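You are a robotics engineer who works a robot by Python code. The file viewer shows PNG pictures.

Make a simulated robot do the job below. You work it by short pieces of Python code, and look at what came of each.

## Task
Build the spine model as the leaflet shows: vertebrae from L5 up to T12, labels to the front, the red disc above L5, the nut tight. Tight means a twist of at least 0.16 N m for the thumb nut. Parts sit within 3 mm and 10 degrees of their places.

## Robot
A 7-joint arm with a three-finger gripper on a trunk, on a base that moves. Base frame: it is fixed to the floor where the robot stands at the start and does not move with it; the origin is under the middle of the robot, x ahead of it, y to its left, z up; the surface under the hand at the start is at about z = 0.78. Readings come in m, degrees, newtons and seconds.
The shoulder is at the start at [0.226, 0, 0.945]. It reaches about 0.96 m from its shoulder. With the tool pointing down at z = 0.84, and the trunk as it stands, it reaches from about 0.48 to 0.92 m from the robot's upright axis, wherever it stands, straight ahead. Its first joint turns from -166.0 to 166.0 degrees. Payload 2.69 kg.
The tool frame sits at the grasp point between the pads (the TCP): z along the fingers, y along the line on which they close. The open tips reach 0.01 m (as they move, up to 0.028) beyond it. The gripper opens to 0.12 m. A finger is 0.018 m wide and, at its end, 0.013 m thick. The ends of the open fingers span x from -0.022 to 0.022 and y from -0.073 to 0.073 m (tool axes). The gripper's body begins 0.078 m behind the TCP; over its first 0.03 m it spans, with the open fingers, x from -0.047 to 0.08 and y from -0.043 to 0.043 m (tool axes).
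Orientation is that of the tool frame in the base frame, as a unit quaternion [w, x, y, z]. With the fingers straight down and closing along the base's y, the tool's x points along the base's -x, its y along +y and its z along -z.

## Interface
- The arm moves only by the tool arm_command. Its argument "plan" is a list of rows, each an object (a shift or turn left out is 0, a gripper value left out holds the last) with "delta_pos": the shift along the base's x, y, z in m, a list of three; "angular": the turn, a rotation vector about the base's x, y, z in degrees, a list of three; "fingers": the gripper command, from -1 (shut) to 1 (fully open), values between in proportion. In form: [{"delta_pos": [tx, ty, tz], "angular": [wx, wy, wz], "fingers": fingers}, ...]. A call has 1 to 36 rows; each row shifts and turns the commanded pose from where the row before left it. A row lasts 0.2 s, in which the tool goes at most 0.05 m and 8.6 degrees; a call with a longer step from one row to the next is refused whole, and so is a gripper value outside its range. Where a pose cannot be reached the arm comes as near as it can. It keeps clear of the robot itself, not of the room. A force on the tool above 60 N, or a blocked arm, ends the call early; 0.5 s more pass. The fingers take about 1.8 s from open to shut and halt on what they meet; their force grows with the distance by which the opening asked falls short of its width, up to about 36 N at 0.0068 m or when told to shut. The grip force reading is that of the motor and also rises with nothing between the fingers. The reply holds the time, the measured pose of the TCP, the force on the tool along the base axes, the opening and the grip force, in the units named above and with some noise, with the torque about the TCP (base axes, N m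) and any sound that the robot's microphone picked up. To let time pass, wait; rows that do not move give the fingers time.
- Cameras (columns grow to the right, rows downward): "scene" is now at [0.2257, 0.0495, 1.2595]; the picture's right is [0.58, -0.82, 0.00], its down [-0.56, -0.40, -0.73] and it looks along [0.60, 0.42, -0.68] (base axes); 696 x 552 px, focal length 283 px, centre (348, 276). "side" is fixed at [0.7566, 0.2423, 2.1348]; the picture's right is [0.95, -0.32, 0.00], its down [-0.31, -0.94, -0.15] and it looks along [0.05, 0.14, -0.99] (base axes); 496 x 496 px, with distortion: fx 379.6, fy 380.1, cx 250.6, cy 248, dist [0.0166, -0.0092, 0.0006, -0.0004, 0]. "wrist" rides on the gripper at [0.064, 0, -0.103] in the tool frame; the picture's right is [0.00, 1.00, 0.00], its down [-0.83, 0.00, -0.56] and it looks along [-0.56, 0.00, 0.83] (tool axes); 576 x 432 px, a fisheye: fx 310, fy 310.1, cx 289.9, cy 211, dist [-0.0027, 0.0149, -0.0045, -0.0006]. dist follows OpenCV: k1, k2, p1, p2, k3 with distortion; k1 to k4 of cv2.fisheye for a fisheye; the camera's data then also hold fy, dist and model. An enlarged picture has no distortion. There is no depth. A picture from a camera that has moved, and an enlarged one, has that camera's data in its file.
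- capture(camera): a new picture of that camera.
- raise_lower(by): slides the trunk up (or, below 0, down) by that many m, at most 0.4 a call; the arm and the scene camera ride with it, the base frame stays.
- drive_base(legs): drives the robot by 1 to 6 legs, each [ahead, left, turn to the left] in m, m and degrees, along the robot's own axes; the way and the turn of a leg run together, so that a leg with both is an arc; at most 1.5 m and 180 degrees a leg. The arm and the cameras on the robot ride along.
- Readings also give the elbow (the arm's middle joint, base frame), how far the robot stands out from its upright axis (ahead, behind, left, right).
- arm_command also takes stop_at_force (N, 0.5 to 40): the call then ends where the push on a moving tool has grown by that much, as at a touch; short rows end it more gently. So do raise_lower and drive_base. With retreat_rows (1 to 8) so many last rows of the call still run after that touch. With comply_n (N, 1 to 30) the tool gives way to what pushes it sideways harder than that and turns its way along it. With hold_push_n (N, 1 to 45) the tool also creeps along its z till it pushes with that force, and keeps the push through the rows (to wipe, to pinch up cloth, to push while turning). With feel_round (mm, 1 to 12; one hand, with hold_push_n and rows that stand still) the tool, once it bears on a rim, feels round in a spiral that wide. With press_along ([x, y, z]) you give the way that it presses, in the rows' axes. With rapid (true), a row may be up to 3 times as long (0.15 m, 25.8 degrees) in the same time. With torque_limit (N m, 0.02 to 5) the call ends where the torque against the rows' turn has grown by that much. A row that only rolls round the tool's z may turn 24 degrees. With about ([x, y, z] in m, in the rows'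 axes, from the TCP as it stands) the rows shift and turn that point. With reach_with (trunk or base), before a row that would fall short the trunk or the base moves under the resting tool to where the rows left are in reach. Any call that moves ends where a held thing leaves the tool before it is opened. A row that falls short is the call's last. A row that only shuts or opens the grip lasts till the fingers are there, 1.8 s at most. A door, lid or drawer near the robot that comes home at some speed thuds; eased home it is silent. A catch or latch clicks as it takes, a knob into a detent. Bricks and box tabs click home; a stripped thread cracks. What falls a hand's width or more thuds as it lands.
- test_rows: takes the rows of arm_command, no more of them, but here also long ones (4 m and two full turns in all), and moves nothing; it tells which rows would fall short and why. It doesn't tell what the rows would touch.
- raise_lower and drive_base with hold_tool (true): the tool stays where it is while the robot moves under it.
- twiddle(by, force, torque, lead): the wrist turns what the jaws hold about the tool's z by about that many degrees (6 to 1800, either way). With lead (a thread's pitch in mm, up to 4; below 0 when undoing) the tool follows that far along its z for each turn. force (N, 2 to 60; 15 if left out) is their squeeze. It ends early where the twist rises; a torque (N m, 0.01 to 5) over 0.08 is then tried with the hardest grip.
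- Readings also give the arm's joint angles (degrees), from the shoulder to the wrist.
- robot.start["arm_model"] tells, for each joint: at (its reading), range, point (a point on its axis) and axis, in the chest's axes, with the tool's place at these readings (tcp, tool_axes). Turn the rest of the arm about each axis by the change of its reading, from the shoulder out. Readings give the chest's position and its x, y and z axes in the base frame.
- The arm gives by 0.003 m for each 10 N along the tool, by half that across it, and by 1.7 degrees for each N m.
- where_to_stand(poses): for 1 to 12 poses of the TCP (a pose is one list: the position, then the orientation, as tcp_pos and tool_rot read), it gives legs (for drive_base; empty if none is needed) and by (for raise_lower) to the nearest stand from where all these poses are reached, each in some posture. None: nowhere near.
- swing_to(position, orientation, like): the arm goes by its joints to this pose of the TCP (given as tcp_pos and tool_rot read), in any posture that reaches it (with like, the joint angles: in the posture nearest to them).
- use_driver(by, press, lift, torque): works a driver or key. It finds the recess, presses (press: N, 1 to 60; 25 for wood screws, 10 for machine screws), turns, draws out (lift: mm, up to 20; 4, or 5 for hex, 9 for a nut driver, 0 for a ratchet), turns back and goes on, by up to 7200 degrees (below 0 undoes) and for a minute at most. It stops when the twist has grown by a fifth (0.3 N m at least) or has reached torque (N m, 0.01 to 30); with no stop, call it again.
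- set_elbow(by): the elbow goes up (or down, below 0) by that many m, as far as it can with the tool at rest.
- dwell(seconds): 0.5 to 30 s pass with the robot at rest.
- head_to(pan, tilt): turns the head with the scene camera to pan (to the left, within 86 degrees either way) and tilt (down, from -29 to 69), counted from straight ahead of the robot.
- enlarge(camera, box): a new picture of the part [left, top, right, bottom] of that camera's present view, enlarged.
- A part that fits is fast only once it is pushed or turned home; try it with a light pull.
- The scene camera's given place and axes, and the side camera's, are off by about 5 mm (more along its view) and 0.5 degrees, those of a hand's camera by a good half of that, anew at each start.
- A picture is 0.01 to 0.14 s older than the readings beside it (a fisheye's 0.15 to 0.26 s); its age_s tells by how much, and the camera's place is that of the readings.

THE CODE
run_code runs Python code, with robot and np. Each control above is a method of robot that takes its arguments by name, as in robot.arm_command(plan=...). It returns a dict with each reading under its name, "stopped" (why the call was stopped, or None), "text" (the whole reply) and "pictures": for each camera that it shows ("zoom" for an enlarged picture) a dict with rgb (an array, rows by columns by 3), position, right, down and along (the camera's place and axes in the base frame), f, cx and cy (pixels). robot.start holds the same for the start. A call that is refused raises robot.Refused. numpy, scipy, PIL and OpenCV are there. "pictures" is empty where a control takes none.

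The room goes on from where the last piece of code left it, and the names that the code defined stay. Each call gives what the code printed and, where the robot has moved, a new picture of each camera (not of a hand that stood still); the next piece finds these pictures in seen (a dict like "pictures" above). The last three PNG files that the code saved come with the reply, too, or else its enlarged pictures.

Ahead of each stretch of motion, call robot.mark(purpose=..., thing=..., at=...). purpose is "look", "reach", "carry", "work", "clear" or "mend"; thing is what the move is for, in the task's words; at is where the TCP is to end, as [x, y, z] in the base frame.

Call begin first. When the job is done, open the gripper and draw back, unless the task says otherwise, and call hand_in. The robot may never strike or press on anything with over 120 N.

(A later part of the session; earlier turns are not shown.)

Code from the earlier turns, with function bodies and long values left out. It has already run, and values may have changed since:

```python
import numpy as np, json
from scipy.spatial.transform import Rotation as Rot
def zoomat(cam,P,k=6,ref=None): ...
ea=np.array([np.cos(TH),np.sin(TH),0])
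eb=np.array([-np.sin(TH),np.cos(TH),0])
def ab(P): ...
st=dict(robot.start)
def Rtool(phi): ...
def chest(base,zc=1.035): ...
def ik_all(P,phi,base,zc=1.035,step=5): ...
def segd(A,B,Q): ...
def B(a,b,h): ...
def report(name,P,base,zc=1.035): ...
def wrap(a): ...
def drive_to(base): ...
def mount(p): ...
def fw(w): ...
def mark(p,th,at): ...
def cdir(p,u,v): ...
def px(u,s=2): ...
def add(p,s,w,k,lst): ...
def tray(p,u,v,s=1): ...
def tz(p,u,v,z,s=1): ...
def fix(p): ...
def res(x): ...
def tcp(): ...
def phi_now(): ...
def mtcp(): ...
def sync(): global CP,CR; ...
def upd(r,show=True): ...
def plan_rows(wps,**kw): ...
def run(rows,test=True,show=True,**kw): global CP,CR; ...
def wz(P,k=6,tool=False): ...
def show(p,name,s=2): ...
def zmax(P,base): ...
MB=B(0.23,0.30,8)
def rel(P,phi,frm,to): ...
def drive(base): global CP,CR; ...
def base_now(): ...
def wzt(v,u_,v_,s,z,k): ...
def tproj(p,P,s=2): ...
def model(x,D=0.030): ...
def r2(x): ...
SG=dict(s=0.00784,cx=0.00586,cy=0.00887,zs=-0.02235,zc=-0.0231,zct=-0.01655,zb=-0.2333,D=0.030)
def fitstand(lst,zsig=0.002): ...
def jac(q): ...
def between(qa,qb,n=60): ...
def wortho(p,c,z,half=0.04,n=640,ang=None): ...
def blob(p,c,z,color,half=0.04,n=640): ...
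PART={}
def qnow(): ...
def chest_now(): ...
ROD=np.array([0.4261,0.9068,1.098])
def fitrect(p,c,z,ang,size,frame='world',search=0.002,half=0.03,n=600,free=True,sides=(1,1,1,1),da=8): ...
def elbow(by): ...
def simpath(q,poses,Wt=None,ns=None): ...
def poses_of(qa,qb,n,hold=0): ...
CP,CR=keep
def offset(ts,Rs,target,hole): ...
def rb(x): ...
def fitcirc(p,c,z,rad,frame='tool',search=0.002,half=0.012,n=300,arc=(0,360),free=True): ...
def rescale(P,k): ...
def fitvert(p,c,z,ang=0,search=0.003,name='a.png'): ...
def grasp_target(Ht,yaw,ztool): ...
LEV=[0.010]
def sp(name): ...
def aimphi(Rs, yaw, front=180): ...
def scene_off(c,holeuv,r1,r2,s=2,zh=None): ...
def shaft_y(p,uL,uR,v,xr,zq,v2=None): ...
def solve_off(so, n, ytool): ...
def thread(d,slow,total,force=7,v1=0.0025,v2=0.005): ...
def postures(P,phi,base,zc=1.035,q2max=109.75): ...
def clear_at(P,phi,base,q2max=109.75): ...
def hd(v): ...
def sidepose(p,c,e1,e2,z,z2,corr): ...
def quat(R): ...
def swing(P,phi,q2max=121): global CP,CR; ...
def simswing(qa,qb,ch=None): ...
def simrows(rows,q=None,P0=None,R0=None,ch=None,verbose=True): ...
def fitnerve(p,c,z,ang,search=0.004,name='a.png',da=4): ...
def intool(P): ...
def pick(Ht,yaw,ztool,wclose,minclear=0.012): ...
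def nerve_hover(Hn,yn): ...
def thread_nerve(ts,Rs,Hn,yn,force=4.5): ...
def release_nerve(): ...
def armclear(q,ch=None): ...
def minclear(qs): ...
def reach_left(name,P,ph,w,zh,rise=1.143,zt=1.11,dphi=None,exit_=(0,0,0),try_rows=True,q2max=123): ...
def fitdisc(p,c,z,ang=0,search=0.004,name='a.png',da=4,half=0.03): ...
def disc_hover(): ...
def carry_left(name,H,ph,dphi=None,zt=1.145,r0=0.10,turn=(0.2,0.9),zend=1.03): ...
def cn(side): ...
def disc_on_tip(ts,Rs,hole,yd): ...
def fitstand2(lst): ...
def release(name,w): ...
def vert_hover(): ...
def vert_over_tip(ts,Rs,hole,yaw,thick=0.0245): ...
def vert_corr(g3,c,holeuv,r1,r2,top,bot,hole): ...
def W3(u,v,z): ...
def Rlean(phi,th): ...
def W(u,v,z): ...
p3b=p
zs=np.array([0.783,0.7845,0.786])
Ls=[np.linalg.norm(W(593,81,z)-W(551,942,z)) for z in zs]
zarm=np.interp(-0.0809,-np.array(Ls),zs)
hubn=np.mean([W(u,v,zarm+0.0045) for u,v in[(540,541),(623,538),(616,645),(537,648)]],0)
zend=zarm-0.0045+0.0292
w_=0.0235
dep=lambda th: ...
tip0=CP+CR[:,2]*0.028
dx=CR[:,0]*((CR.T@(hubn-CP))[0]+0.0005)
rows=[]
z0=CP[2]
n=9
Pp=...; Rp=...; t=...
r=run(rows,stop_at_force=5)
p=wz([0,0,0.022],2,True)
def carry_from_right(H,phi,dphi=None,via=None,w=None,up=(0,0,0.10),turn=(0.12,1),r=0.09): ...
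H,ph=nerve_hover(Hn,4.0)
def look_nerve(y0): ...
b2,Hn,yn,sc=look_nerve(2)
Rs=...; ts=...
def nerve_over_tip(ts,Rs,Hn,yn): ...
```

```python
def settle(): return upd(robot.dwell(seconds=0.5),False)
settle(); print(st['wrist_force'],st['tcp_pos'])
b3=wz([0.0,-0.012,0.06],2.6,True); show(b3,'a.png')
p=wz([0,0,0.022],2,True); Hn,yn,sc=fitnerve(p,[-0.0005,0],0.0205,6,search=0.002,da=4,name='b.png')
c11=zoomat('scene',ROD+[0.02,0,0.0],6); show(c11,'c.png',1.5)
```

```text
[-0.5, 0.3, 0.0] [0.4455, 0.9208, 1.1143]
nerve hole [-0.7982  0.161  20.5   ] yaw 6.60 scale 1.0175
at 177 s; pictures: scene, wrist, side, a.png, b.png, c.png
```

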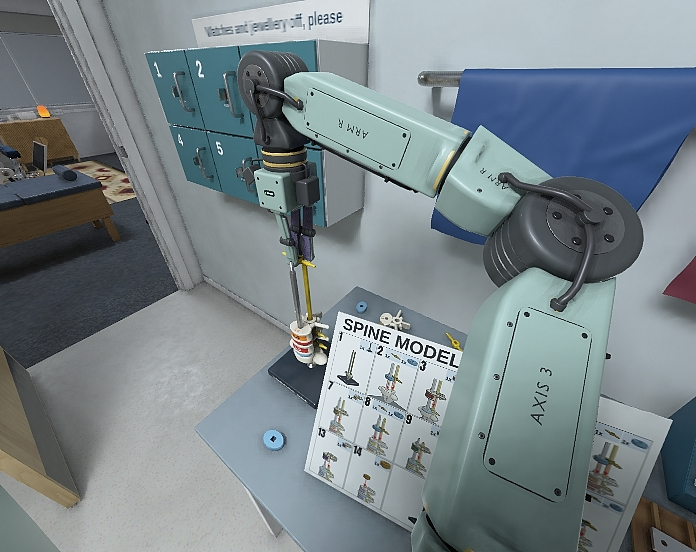

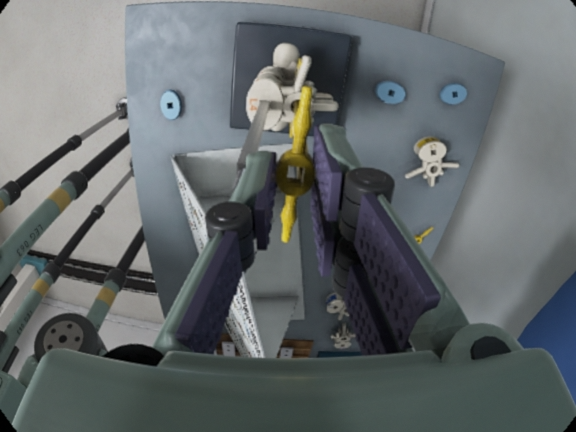

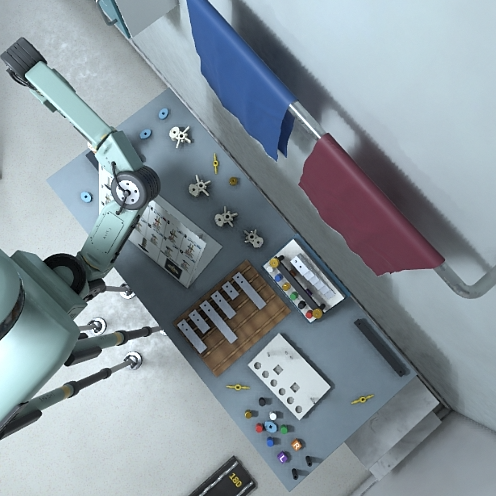

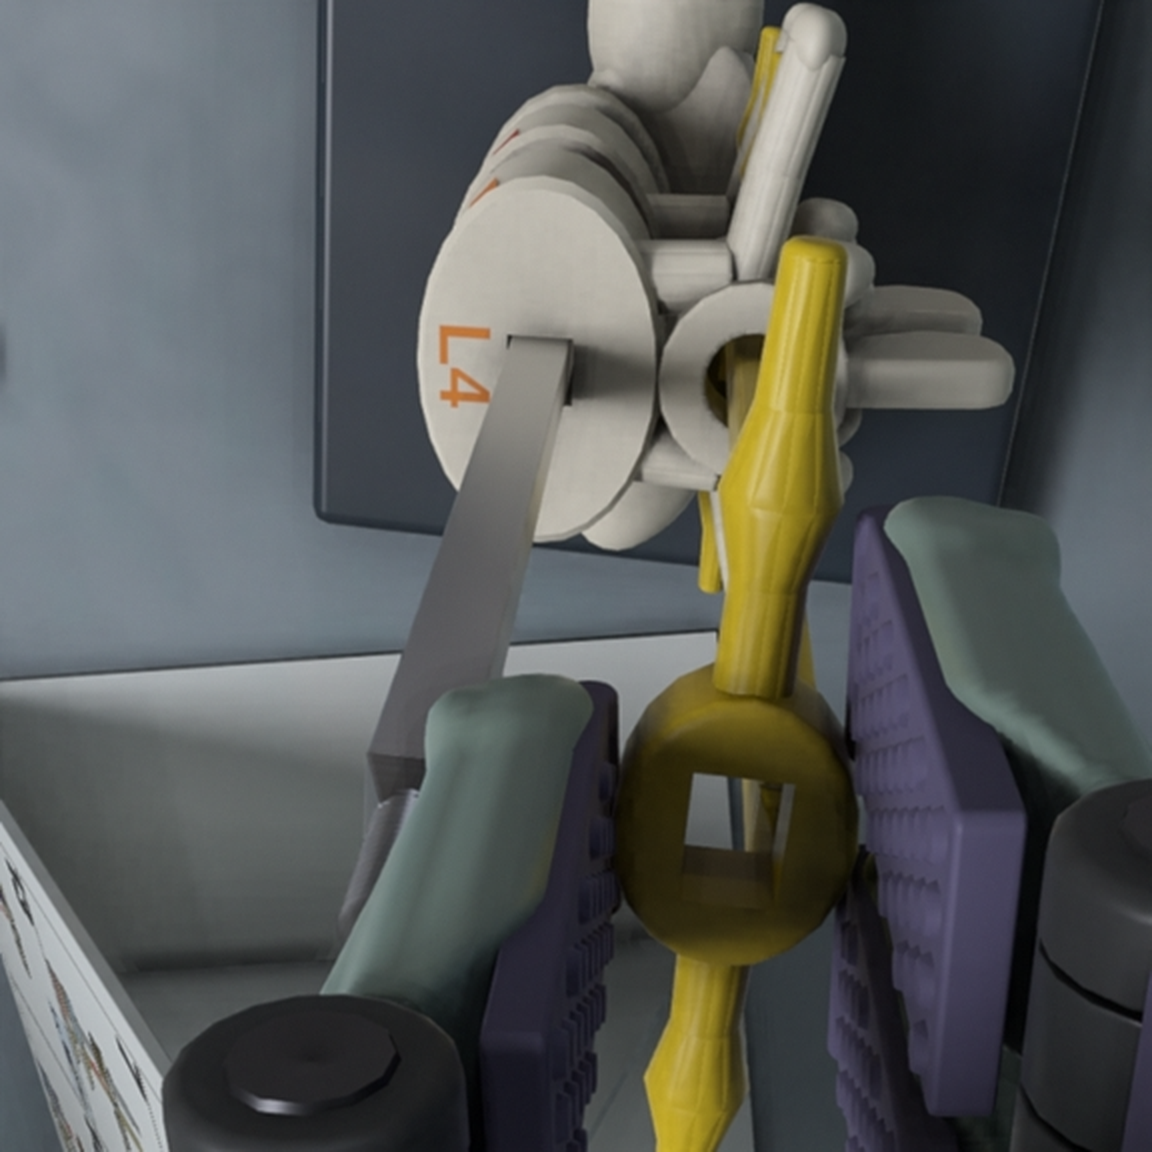

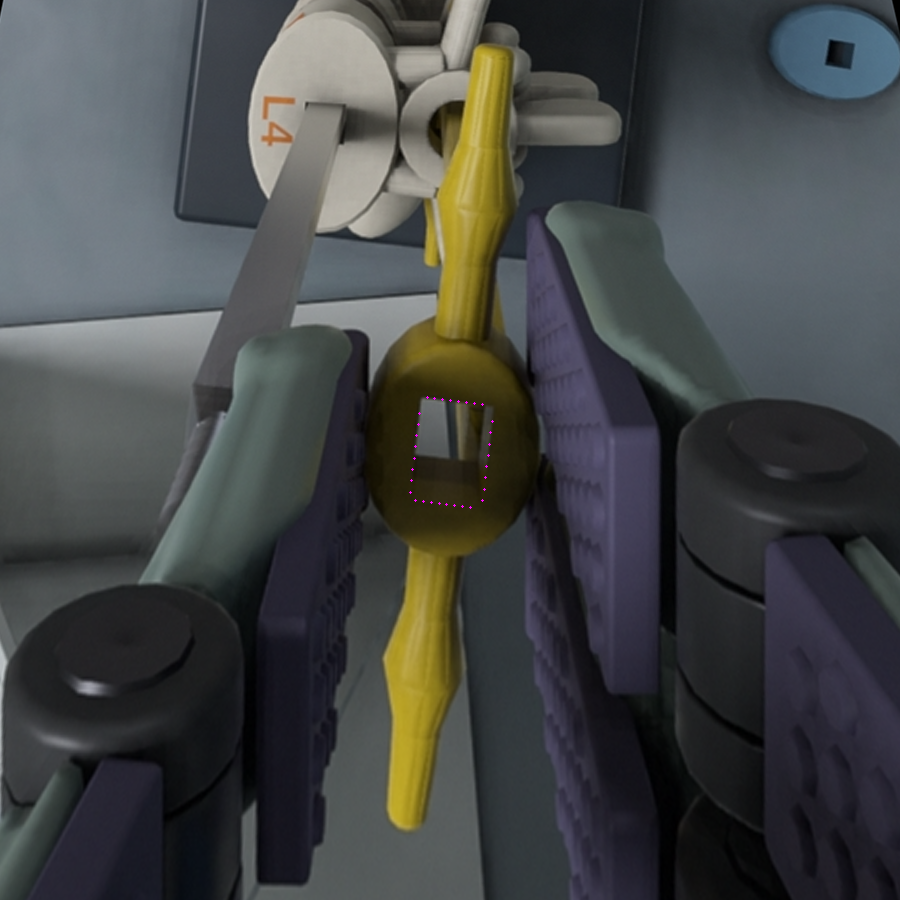

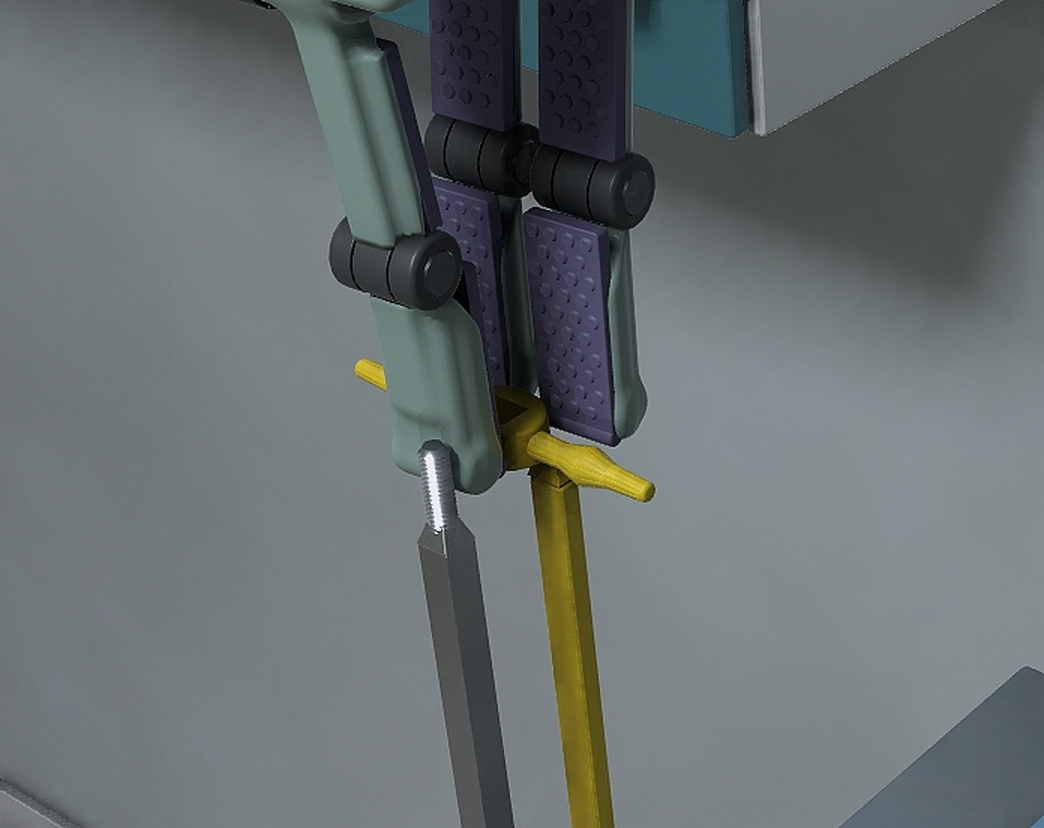

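```python
ts,Rs=fitstand([(b3,'rsFL',368,754),(b3,'rtFL',512,340),(b3,'rtBL',567,342),(b3,'rtBR',567,400)],zsig=0.0007)
dW=offset(ts,Rs,'ctip',Hn); print((ts+Rs@sp('ctip'))*1000,dW*1000)
mark('mend','nerve',CP+dW*[1,1,0])
d=dW*[1,1,0]
rows=[{'delta_pos':[float(d[0]/3),float(d[1]/3),0.0]}]*3+[{},{}]
run(rows,test=False,stop_at_force=4)
b3=wz([0.0,-0.012,0.028],3.5,True); show(b3,'a.png')
```

```text
stand in tool [ -6.7755 -25.5475  16.7817] expected [ -5.1387 -24.2482  16.6235] rot deg [ 0.2567 -0.7374 -0.4724] res 1.10 sd [0.3717 0.2026 0.6887]
[-10.4691   4.6457  33.6737] [  8.4179  -6.3275 -13.2773]
t 178.7 tcp [0.4529, 0.9161, 1.1136] cmd [0.4535 0.9164 1.1146] phi 117.74/117.98 tilt [0.08 0.35] F [-0.3, -0.4, 0.5] M [0.0, 0.0, 0.0] w 0.017 gf 16.5
   q [10.6, 120.6, -71.7, 88.6, -58.7, 106.3, -0.5] elbow [0.5804, 0.5989, 1.23] base [0.1052, 0.3596, 29.4] trunk 0.0
    {'mean force': [0.09, -0.2, 0.47]}
at 179 s; pictures: scene, wrist, side, a.png
```

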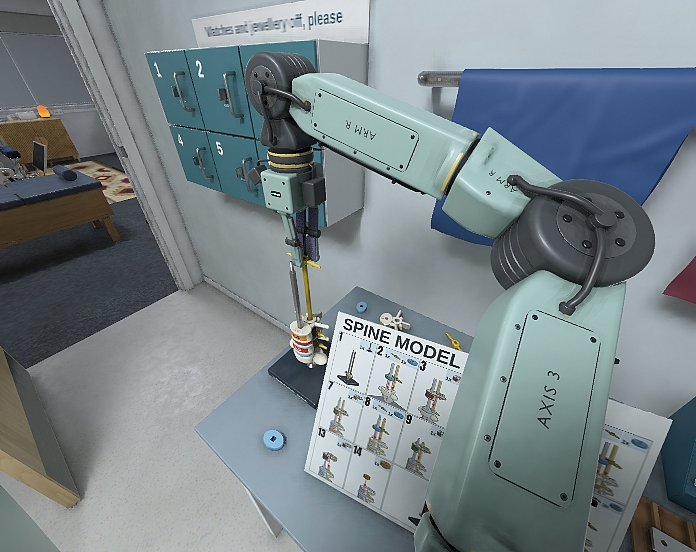

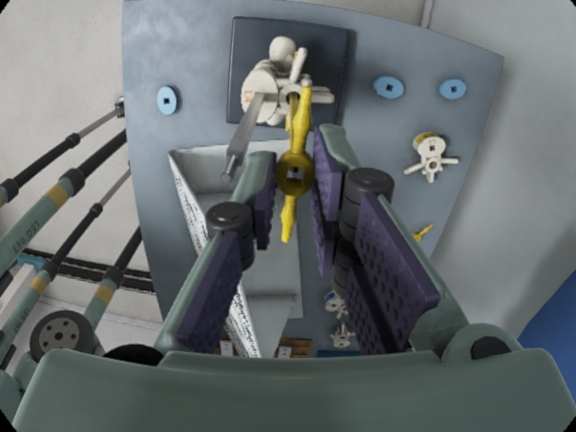

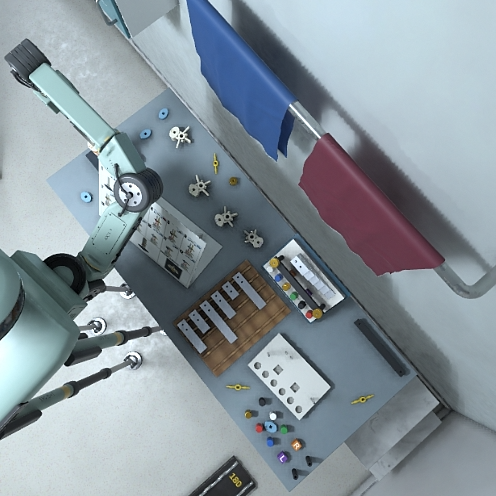

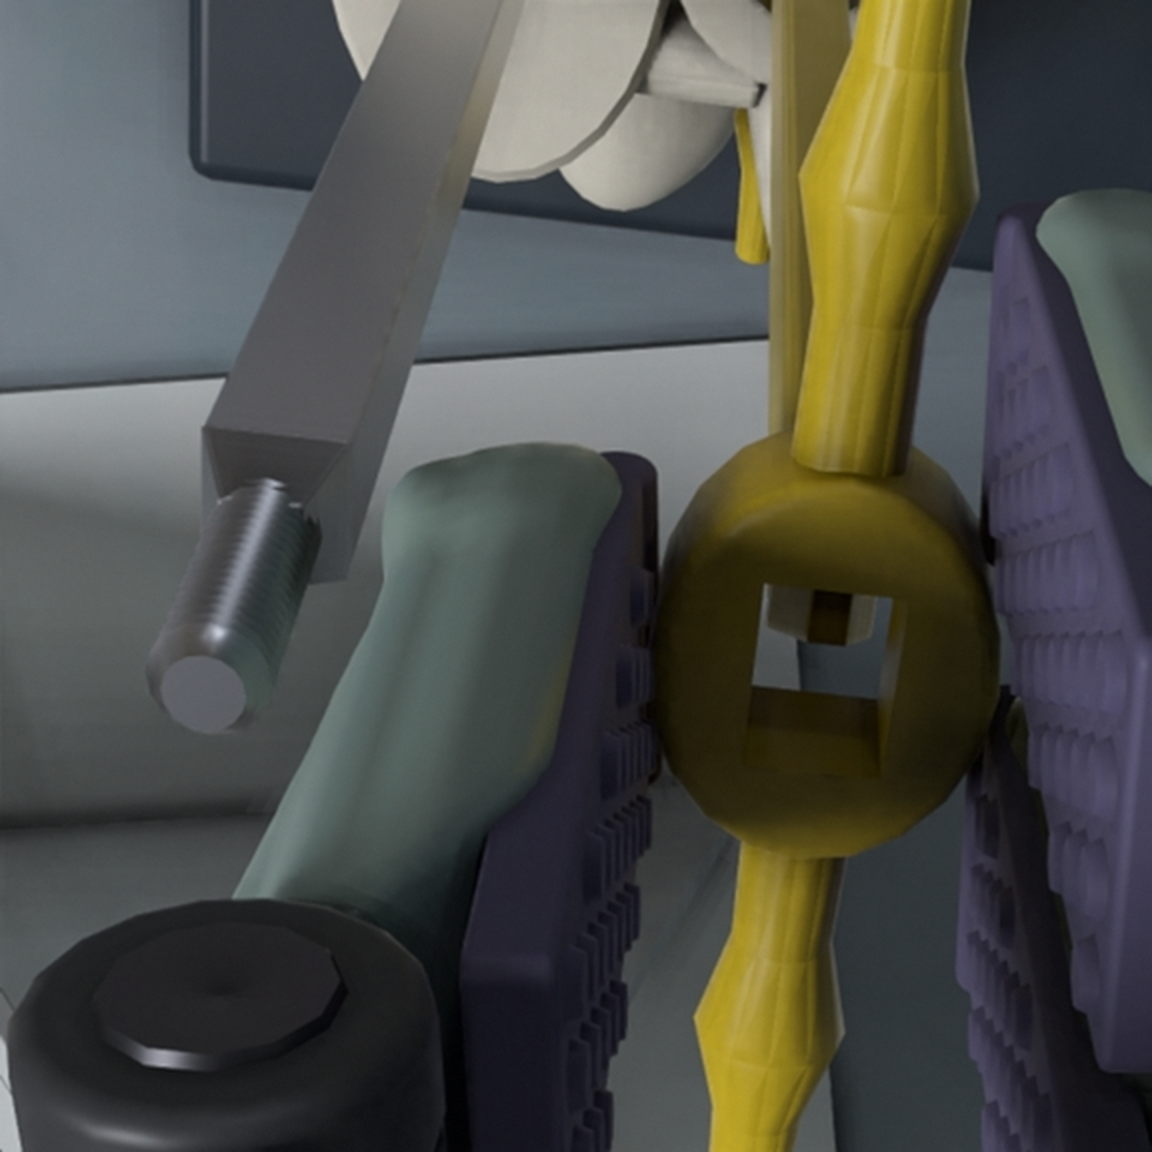

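```python
print(SG, LEV, CP, phi_now(), Hn, yn)
show(b3,'a.png')
```

```text
{'s': 0.008, 'cx': np.float64(0.006009045582433468), 'cy': np.float64(0.009037135099942587), 'zs': np.float64(-0.02223678953779944), 'zc': np.float64(-0.02341394955845191), 'zct': np.float64(-0.016804373292650342), 'zb': np.float64(-0.2369728234660459), 'D': np.float64(0.030466759251723367)} [0.069] [0.4535 0.9164 1.1146] 117.98371871070114 [-0.0008  0.0002  0.0205] 6.595063707411992
at 179 s; pictures: a.png
```

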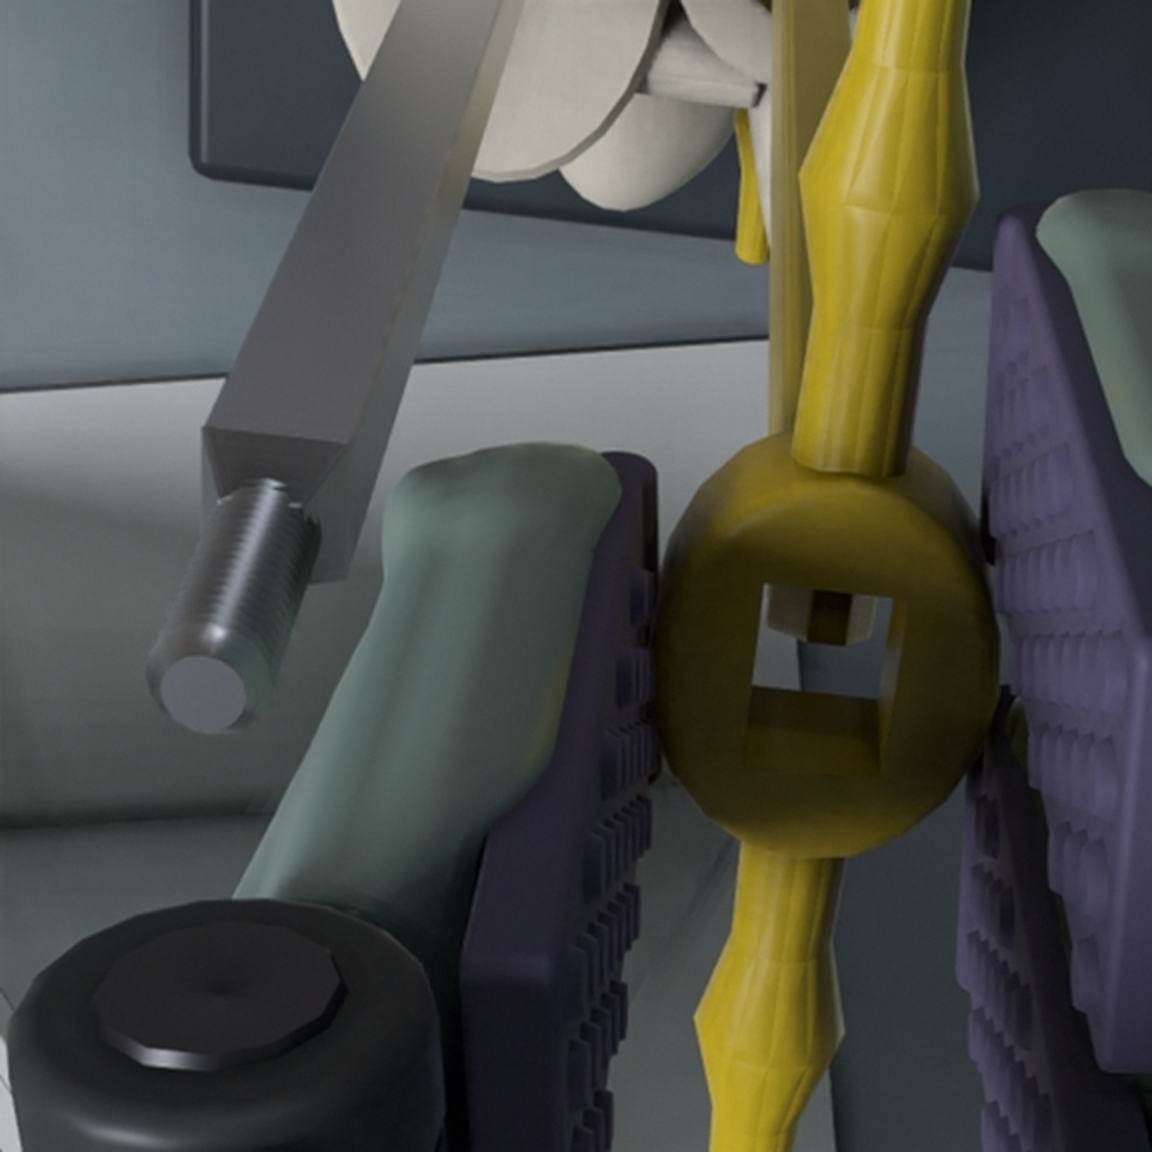

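```python
ts,Rs=fitstand([(b3,'rsFL',202,427),(b3,'rsBL',347,444),(b3,'rsBR',346,579),(b3,'tip',203,694),(b3,'ctipR',826,643)],zsig=0.001)
d=offset(ts,Rs,'ctip',Hn); print(d*1000, CR.T@d*1000, aimphi(Rs,yn,90))
```

```text
stand in tool [  1.9822 -29.6414  13.5699] expected [  4.3989 -28.7129  16.6235] rot deg [ 0.1051 -0.0443 -0.7343] res 1.13 sd [0.1969 0.1004 0.3603]
[ 0.6741 -0.2861 -9.9266] [-0.569   0.4611  9.9266] 118.28856885984757
at 179 s; pictures: none, as the robot has not moved
```

```python
mark('carry','nerve',[CP[0]+d[0],CP[1]+d[1],1.092])
r=thread([d[0],d[1]],0.0225,0.0225,force=6,v1=0.0021)
print(r['stopped'],CP)
b4=wz([0.0,-0.012,0.028],3,True); show(b4,'a.png')
```

```text
sim n=12 leaf {'up': 0.088, 'el': 0.095, 'fo': 0.146, 'hand': 0.116, 'cam': 0.218, 'fin': 0.064} rods {'el': 0.29, 'fo': 0.18, 'cam': 0.105} q [ 11. 117. -71.  92. -62. 106.   2.] miss 0.0000
t 181.6 tcp [0.4546, 0.9164, 1.0915] cmd [0.4542 0.9161 1.0921] phi 117.74/117.98 tilt [-0.02  0.41] F [-0.6, 0.1, 0.6] M [-0.05, 0.01, 0.0] w 0.017 gf 16.8
   q [11.5, 119.0, -72.6, 91.4, -59.7, 104.2, 0.3] elbow [0.5887, 0.5978, 1.2193] base [0.1052, 0.3596, 29.4] trunk 0.0
None [0.4542 0.9161 1.0921]
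at 182 s; pictures: scene, wrist, side, a.png
```

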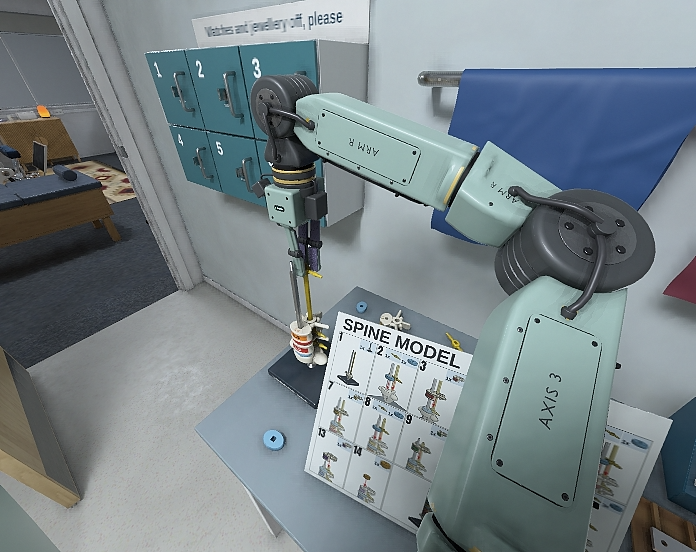

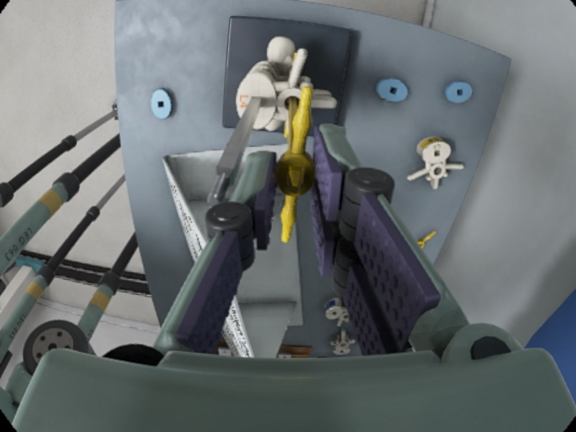

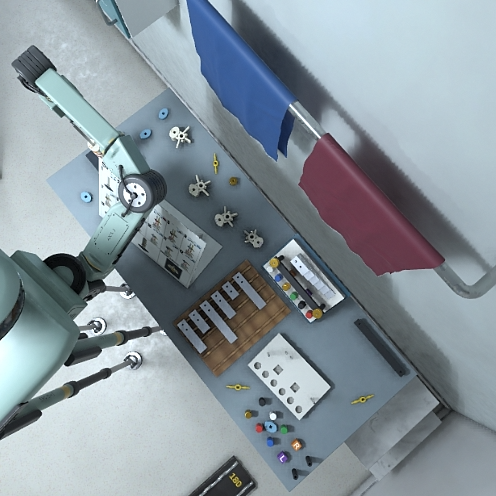

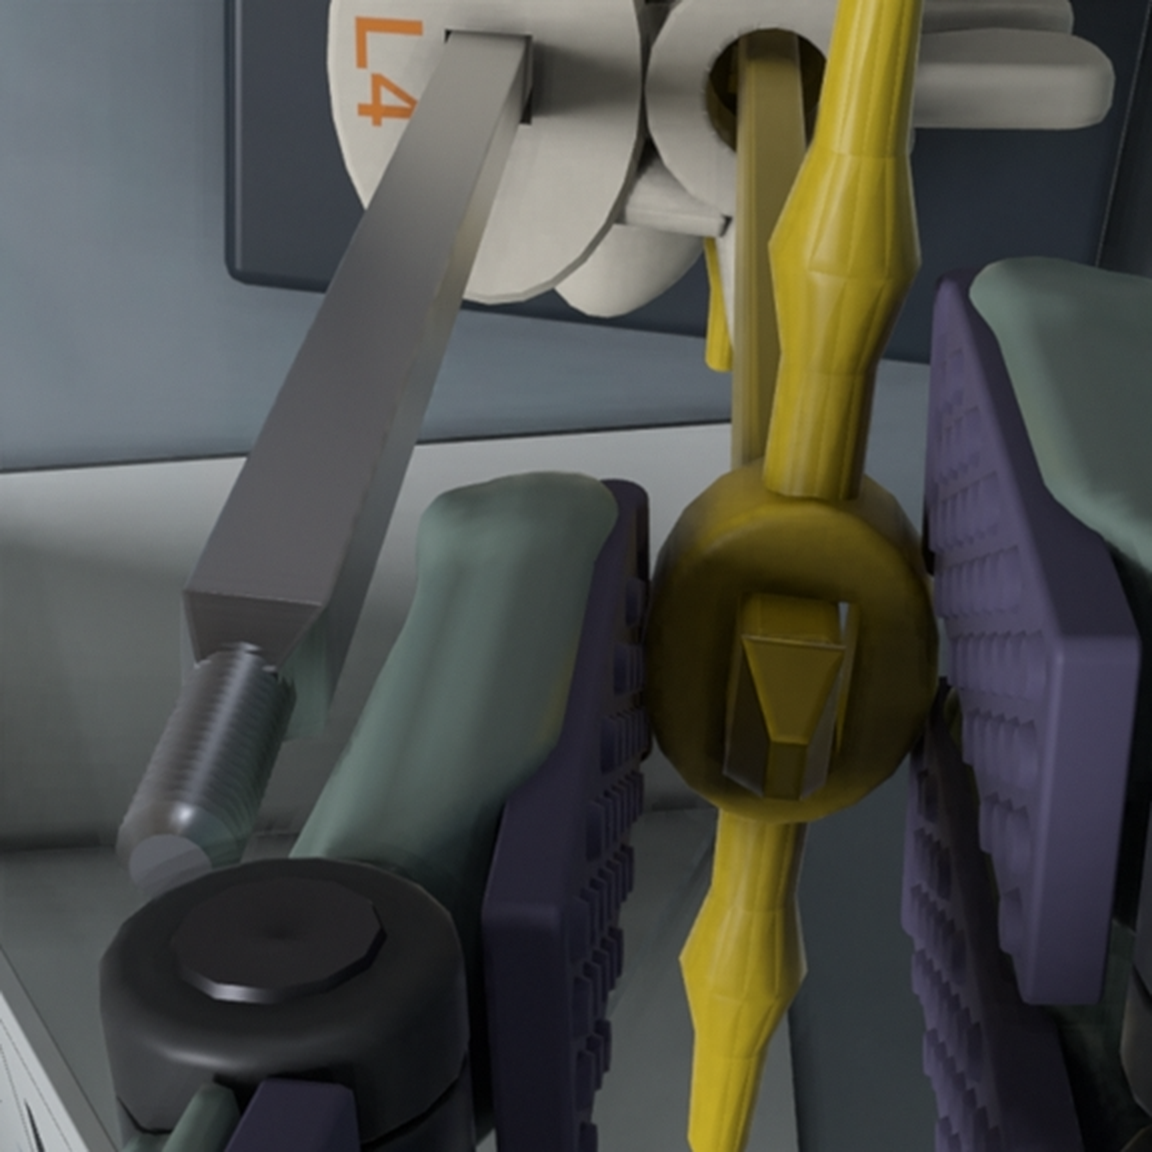

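```python
r=release_nerve(); print(r.get('sound'), r['text'][-300:])
c=zoomat('scene',[ROD[0]+0.01,ROD[1],0.94],6); show(c,'a.png',1.5)
print(PART)
```

```text
t 182.6 tcp [0.4556, 0.9177, 1.092] cmd [0.4548 0.9164 1.0921] phi 117.90/117.98 tilt [0.02 0.26] F [-0.2, -1.2, 0.0] M [0.01, -0.01, 0.0] w 0.0212 gf 0.0
   q [11.5, 118.9, -72.6, 91.3, -59.9, 104.3, -0.2] elbow [0.5887, 0.5978, 1.2193] base [0.1052, 0.3596, 29.4] trunk 0.0
    {'mean force': [0.16, 0.59, 0.22], 'heard': 'thud'}
None 0.0, -170.0]
trunk travel left (down, up): [-0.613, 0.0]
robot x, y, heading: [0.1052, 0.3596, 29.4]
stands out: [0.633, 0.306, 0.402, 0.306]
chest position: [0.2178, 0.4194, 1.0369]
chest axes: [[0.8702, 0.4928, 0.0], [-0.4928, 0.8702, 0.0], [0.0, 0.0, 1.0]]
head pan, tilt: [28.1, 36.0]
heard: thud
{'blueA': (array([0.2749, 0.8927, 0.789 ]), np.float64(9.85905182915173)), 'blueB': (array([0.3032, 0.8071, 0.789 ]), np.float64(27.141853481277412)), 'blueC': (array([0.5785, 0.9707, 0.789 ]), np.float64(18.29595675797174)), 'blueD': (array([0.6653, 1.0267, 0.789 ]), np.float64(42.981709983406596)), 'n1': (array([0.6193, 0.8417, 0.789 ]), 103.03583275621956), 'n2': (array([0.7928, 0.778 , 0.789 ]), 75.3835839703599), 'L3': (array([0.6842, 0.9346, 0.804 ]), 134.45171360984307), 'L2': (array([0.6872, 0.7016, 0.804 ]), -167.2744278764045), 'L1': (array([0.7411, 0.5662, 0.804 ]), -176.47073685005475), 'T12': (array([0.8467, 0.4445, 0.804 ]), -60.54842879770672), 'red': (array([0.8571, 0.6018, 0.79  ]), -64.28284255398442), 'nut': (array([0.834 , 0.6911, 0.795 ]), -18.456690200383925), 'n5': (array([ 1.0096, -0.1689,  0.789 ]), 0.28885032106937986), 'n3': (array([1.0211, 0.1292, 0.789 ]), 16.529834684461548), 'n6': (array([0.6218, 0.0012, 0.789 ]), -21.43126592277316), 'L4': (array([ 0.9039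, -0.2171,  0.804 ]), -57.99401651462669)}
at 183 s; pictures: scene, wrist, side, a.png
```

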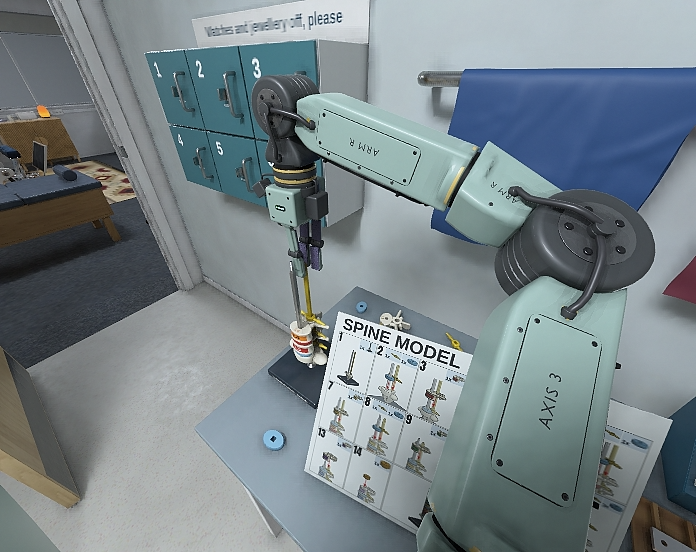

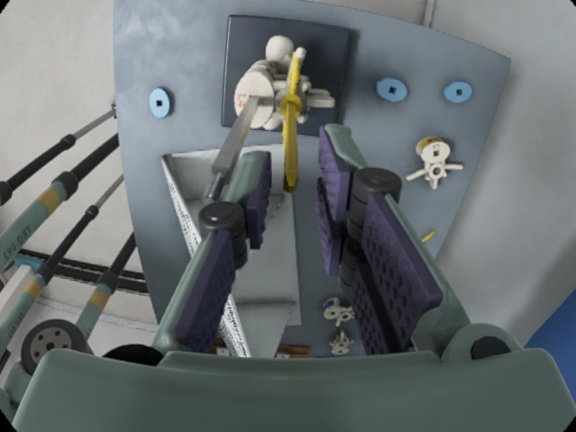

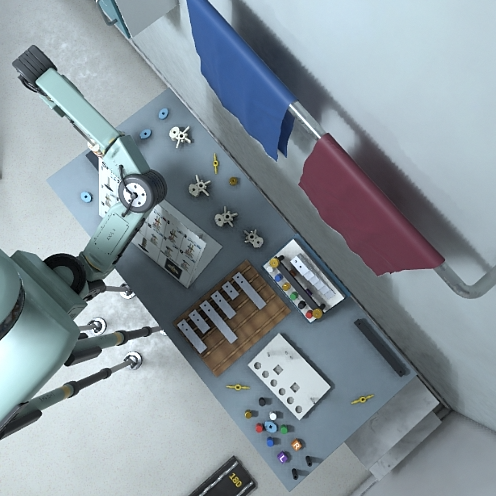

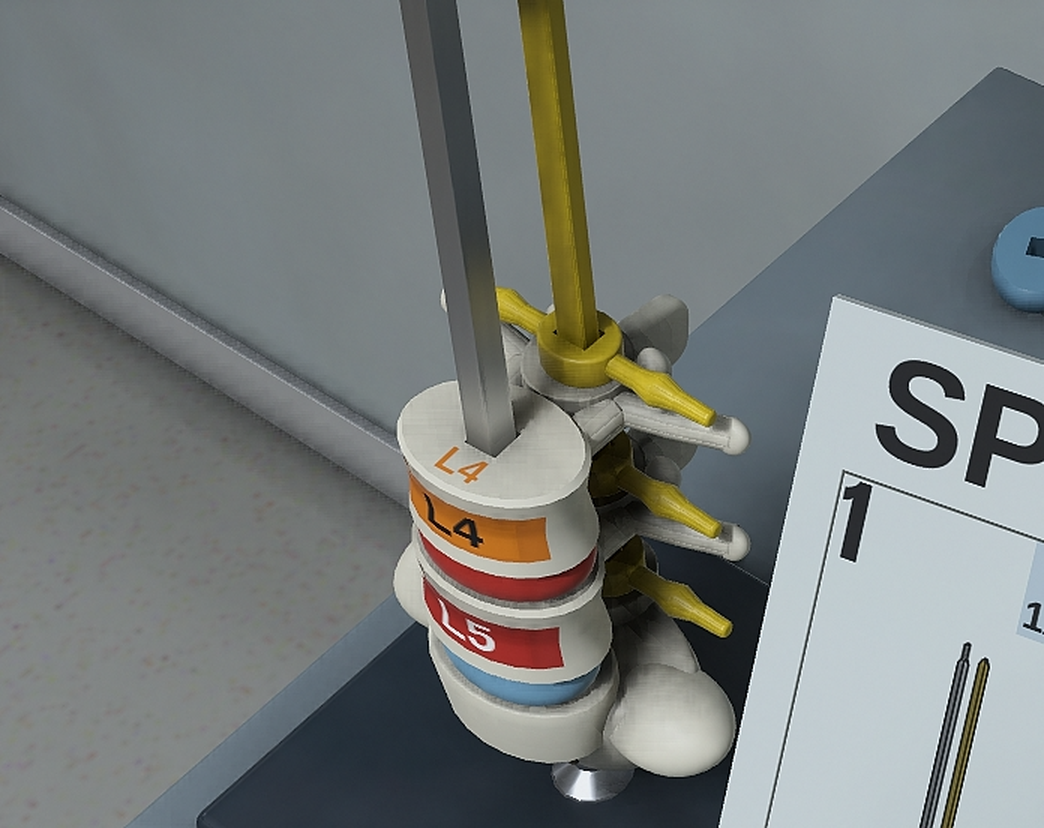

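```python
for name,ph in (('blueD',133.),('blueC',108.3),('blueB',27.1)):
    P=PART[name][0]
    up=np.array([CP[0],CP[1],1.143])+CR@np.array([0,0.002,0])
    rows=plan_rows([up,[P[0],P[1],1.13],[P[0],P[1],0.858]],phi=ph,turn=(0.3,0.9),w=0.06,wwin=(0.4,1),round_=[0.012,0.09],wmax=8.4)
    print(name,len(rows))
    qs=simrows(rows+[{}]*2); 
    qs=simrows(rows+[{}]*2+[{'delta_pos':[0,0,-0.01]}]*5+[{}]*6)
```

```text
blueD 17
 sim n=19 leaf {'up': -0.015, 'el': 0.0, 'fo': 0.043, 'hand': 0.12, 'cam': 0.221, 'fin': 0.065} rods {'el': 0.162, 'fo': 0.159, 'cam': 0.108} q [  1.  98. -94.  57. -81.  90. -48.] miss 0.0000
 sim n=30 leaf {'up': -0.033, 'el': 0.0, 'fo': 0.035, 'hand': 0.12, 'cam': 0.221, 'fin': 0.065} rods {'el': 0.162, 'fo': 0.159, 'cam': 0.108} q [  1.  94. -97.  58. -83.  86. -47.] miss 0.0000
blueC 14
 sim n=16 leaf {'up': -0.001, 'el': 0.0, 'fo': 0.051, 'hand': 0.12, 'cam': 0.221, 'fin': 0.065} rods {'el': 0.264, 'fo': 0.091, 'cam': 0.109} q [ 12. 100. -92.  86. -80.  88.  -4.] miss 0.0000
 sim n=27 leaf {'up': -0.02, 'el': 0.0, 'fo': 0.04, 'hand': 0.12, 'cam': 0.221, 'fin': 0.065} rods {'el': 0.264, 'fo': 0.091, 'cam': 0.109} q [ 11.  97. -96.  87. -83.  84.  -4.] miss 0.0000
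blueB 22
 sim n=24 leaf {'up': 0.044, 'el': 0.042, 'fo': 0.053, 'hand': 0.052, 'cam': 0.057, 'fin': 0.037} rods {'el': 0.282, 'fo': 0.1, 'cam': 0.063} q [  8. 108. -87. 135. -75.  80. 128.] miss 0.0000
 sim n=35 leaf {'up': 0.008, 'el': 0.002, 'fo': 0.003, 'hand': 0.039, 'cam': 0.055, 'fin': 0.036} rods {'el': 0.273, 'fo': 0.097, 'cam': 0.063} q [  7. 102. -94. 135. -84.  80. 130.] miss 0.0000
at 183 s; pictures: none, as the robot has not moved
```

```python
P=PART['blueD'][0]
r=reach_left('blue disc',P,133.,0.060,0.858,exit_=CR@np.array([0,0.002,0]),try_rows=False)
settle()
print(armclear(qnow())[0])
t=intool(P+[0,0,0.001]); print(t)
p=wz(t,3,True); show(p,'b.png')
Ht,yd,sc=fitdisc(p,t[:2],t[2],0,search=0.005,name='a.png')
```

```text
sim n=28 leaf {'up': -0.034, 'el': 0.0, 'fo': 0.035, 'hand': 0.12, 'cam': 0.221, 'fin': 0.065} rods {'el': 0.162, 'fo': 0.159, 'cam': 0.108} q [  1.  94. -96.  58. -83.  87. -47.] miss 0.0000
 sim n=10 leaf {'up': 0.079, 'el': 0.08, 'fo': 0.11, 'hand': 0.121, 'cam': 0.222, 'fin': 0.065} rods {'el': 0.132, 'fo': 0.167, 'cam': 0.11} q [-19. 115. -86.  15. -86. 114. -67.] miss 0.0088
Traceback (most recent call last):
  File "code94", line 3, in <module>
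    r=reach_left('blue disc',P,133.,0.060,0.858,exit_=CR@np.array([0,0.002,0]),try_rows=False)
  File "code70", line 11, in reach_left
    run(rows); return swing([P[0],P[1],zh],ph,q2max)
    ~~~^^^^^^
  File "code25", line 35, in run
    if 'every row is in reach' not in t: raise RuntimeError('NOT RUN: '+t['text'])
                                         ^^^^^^^^^^^^^^^^^^^^^^^^^^^^^^^^^^^^^^^^^
RuntimeError: NOT RUN: would fall short: row 10 (row 10: joint 6 at its end (1 is at the shoulder); short by 0.008 m and 1.0 degrees; no clear posture reaches the last pose from here; it does with the base 0.1 m ahead and 0.0 to the left; it does with the tool turned by [30.0, -1.0, 0.0] degrees about the base axes; with reach_with the robot looks for a place from which the rows are in reach)
at 183 s; pictures: scene, wrist, side
```

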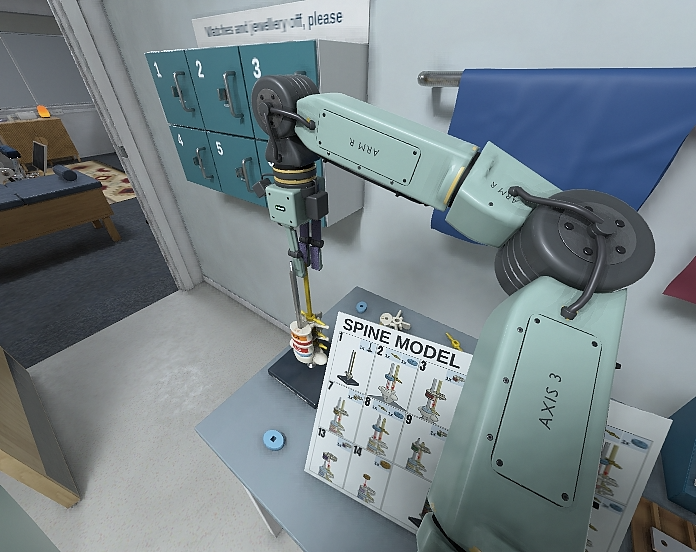

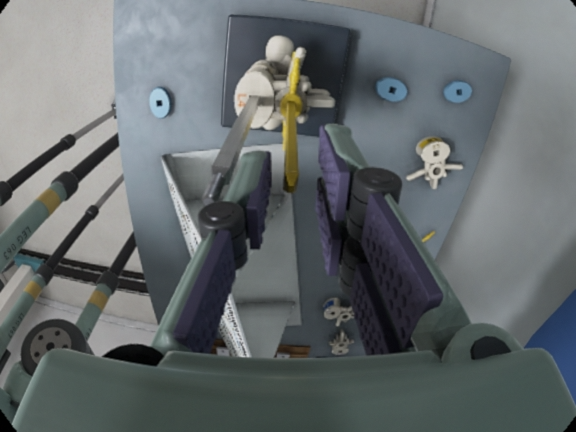

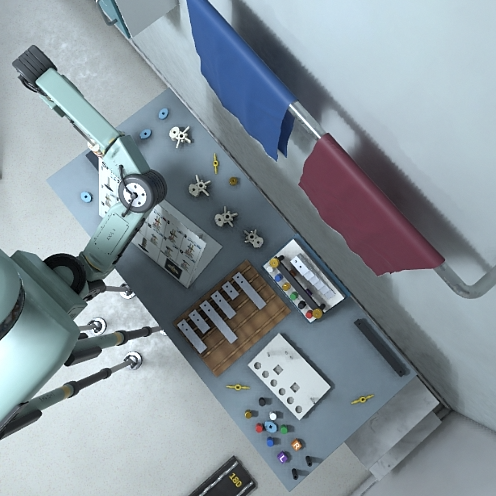

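```python
def reach_left2(name,P,ph,w,zh,mid,rise=1.143,dphi=None,exit_=(0,0,0),q2max=123,phm=None):
    mark('reach',name,[P[0],P[1],zh-0.049])
    up=np.array([CP[0],CP[1],rise])+exit_
    rows=plan_rows([up,mid],phi=ph if phm is None else phm,dphi=dphi,turn=(0.35,1),w=w,wwin=(0.5,1),round_=0.012,wmax=8.4)
    assert minclear(simrows(rows))>0.02
    run(rows); return swing([P[0],P[1],zh],ph,q2max)
P=PART['blueD'][0]
r=reach_left2('blue disc',P,133.,0.060,0.858,[0.625,1.003,1.10],exit_=CR@np.array([0,0.002,0]))
settle()
print(armclear(qnow())[0])
t=intool(P+[0,0,0.001]); print(t)
p=wz(t,3,True); show(p,'b.png')
Ht,yd,sc=fitdisc(p,t[:2],t[2],0,search=0.005,name='a.png')
```

```text
 sim n=8 leaf {'up': 0.077, 'el': 0.081, 'fo': 0.123, 'hand': 0.122, 'cam': 0.223, 'fin': 0.066} rods {'el': 0.209, 'fo': 0.188, 'cam': 0.111} q [ -4. 115. -83.  46. -76. 111. -49.] miss 0.0000
t 184.5 tcp [0.6243, 1.0034, 1.1002] cmd [0.625 1.003 1.1  ] phi 132.82/133.00 tilt [-0.32  0.14] F [0.3, 0.1, -0.5] M [-0.05, 0.03, -0.01] w 0.0602 gf 0.0
   q [-4.4, 115.1, -83.3, 45.1, -75.5, 111.8, -49.3] elbow [0.5549, 0.679, 1.1944] base [0.1052, 0.3596, 29.4] trunk 0.0
 swing: leaf 0.077 rods 0.107 max a 0.994 [ -21.  123. -167.   57.  -12.   67.  -70.]
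t 186.7 tcp [0.6659, 1.0262, 0.8582] cmd [0.6653 1.0267 0.858 ] phi 132.97/133.00 tilt [-0.16  0.2 ] F [0.5, -1.2, 0.1] M [-0.02, -0.01, 0.04] w 0.0602 gf 0.0
   q [-7.4, 116.0, -134.2, 57.0, -42.2, 73.4, -57.1] elbow [0.5548, 0.6897, 1.1716] base [0.1052, 0.3596, 29.4] trunk 0.0
{'up': np.float64(0.0808155084479073), 'el': np.float64(0.05937903805968022), 'fo': np.float64(0.11737133592925213), 'hand': np.float64(0.2452818132229867), 'cam': np.float64(0.296147719862216), 'fin': np.float64(0.26753519699596784)}
[0.    0.    0.068]
disc hole [-0.35  1.75 68.  ] yaw 0.00 scale 0.9783
at 187 s; pictures: scene, wrist, side, b.png, a.png
```

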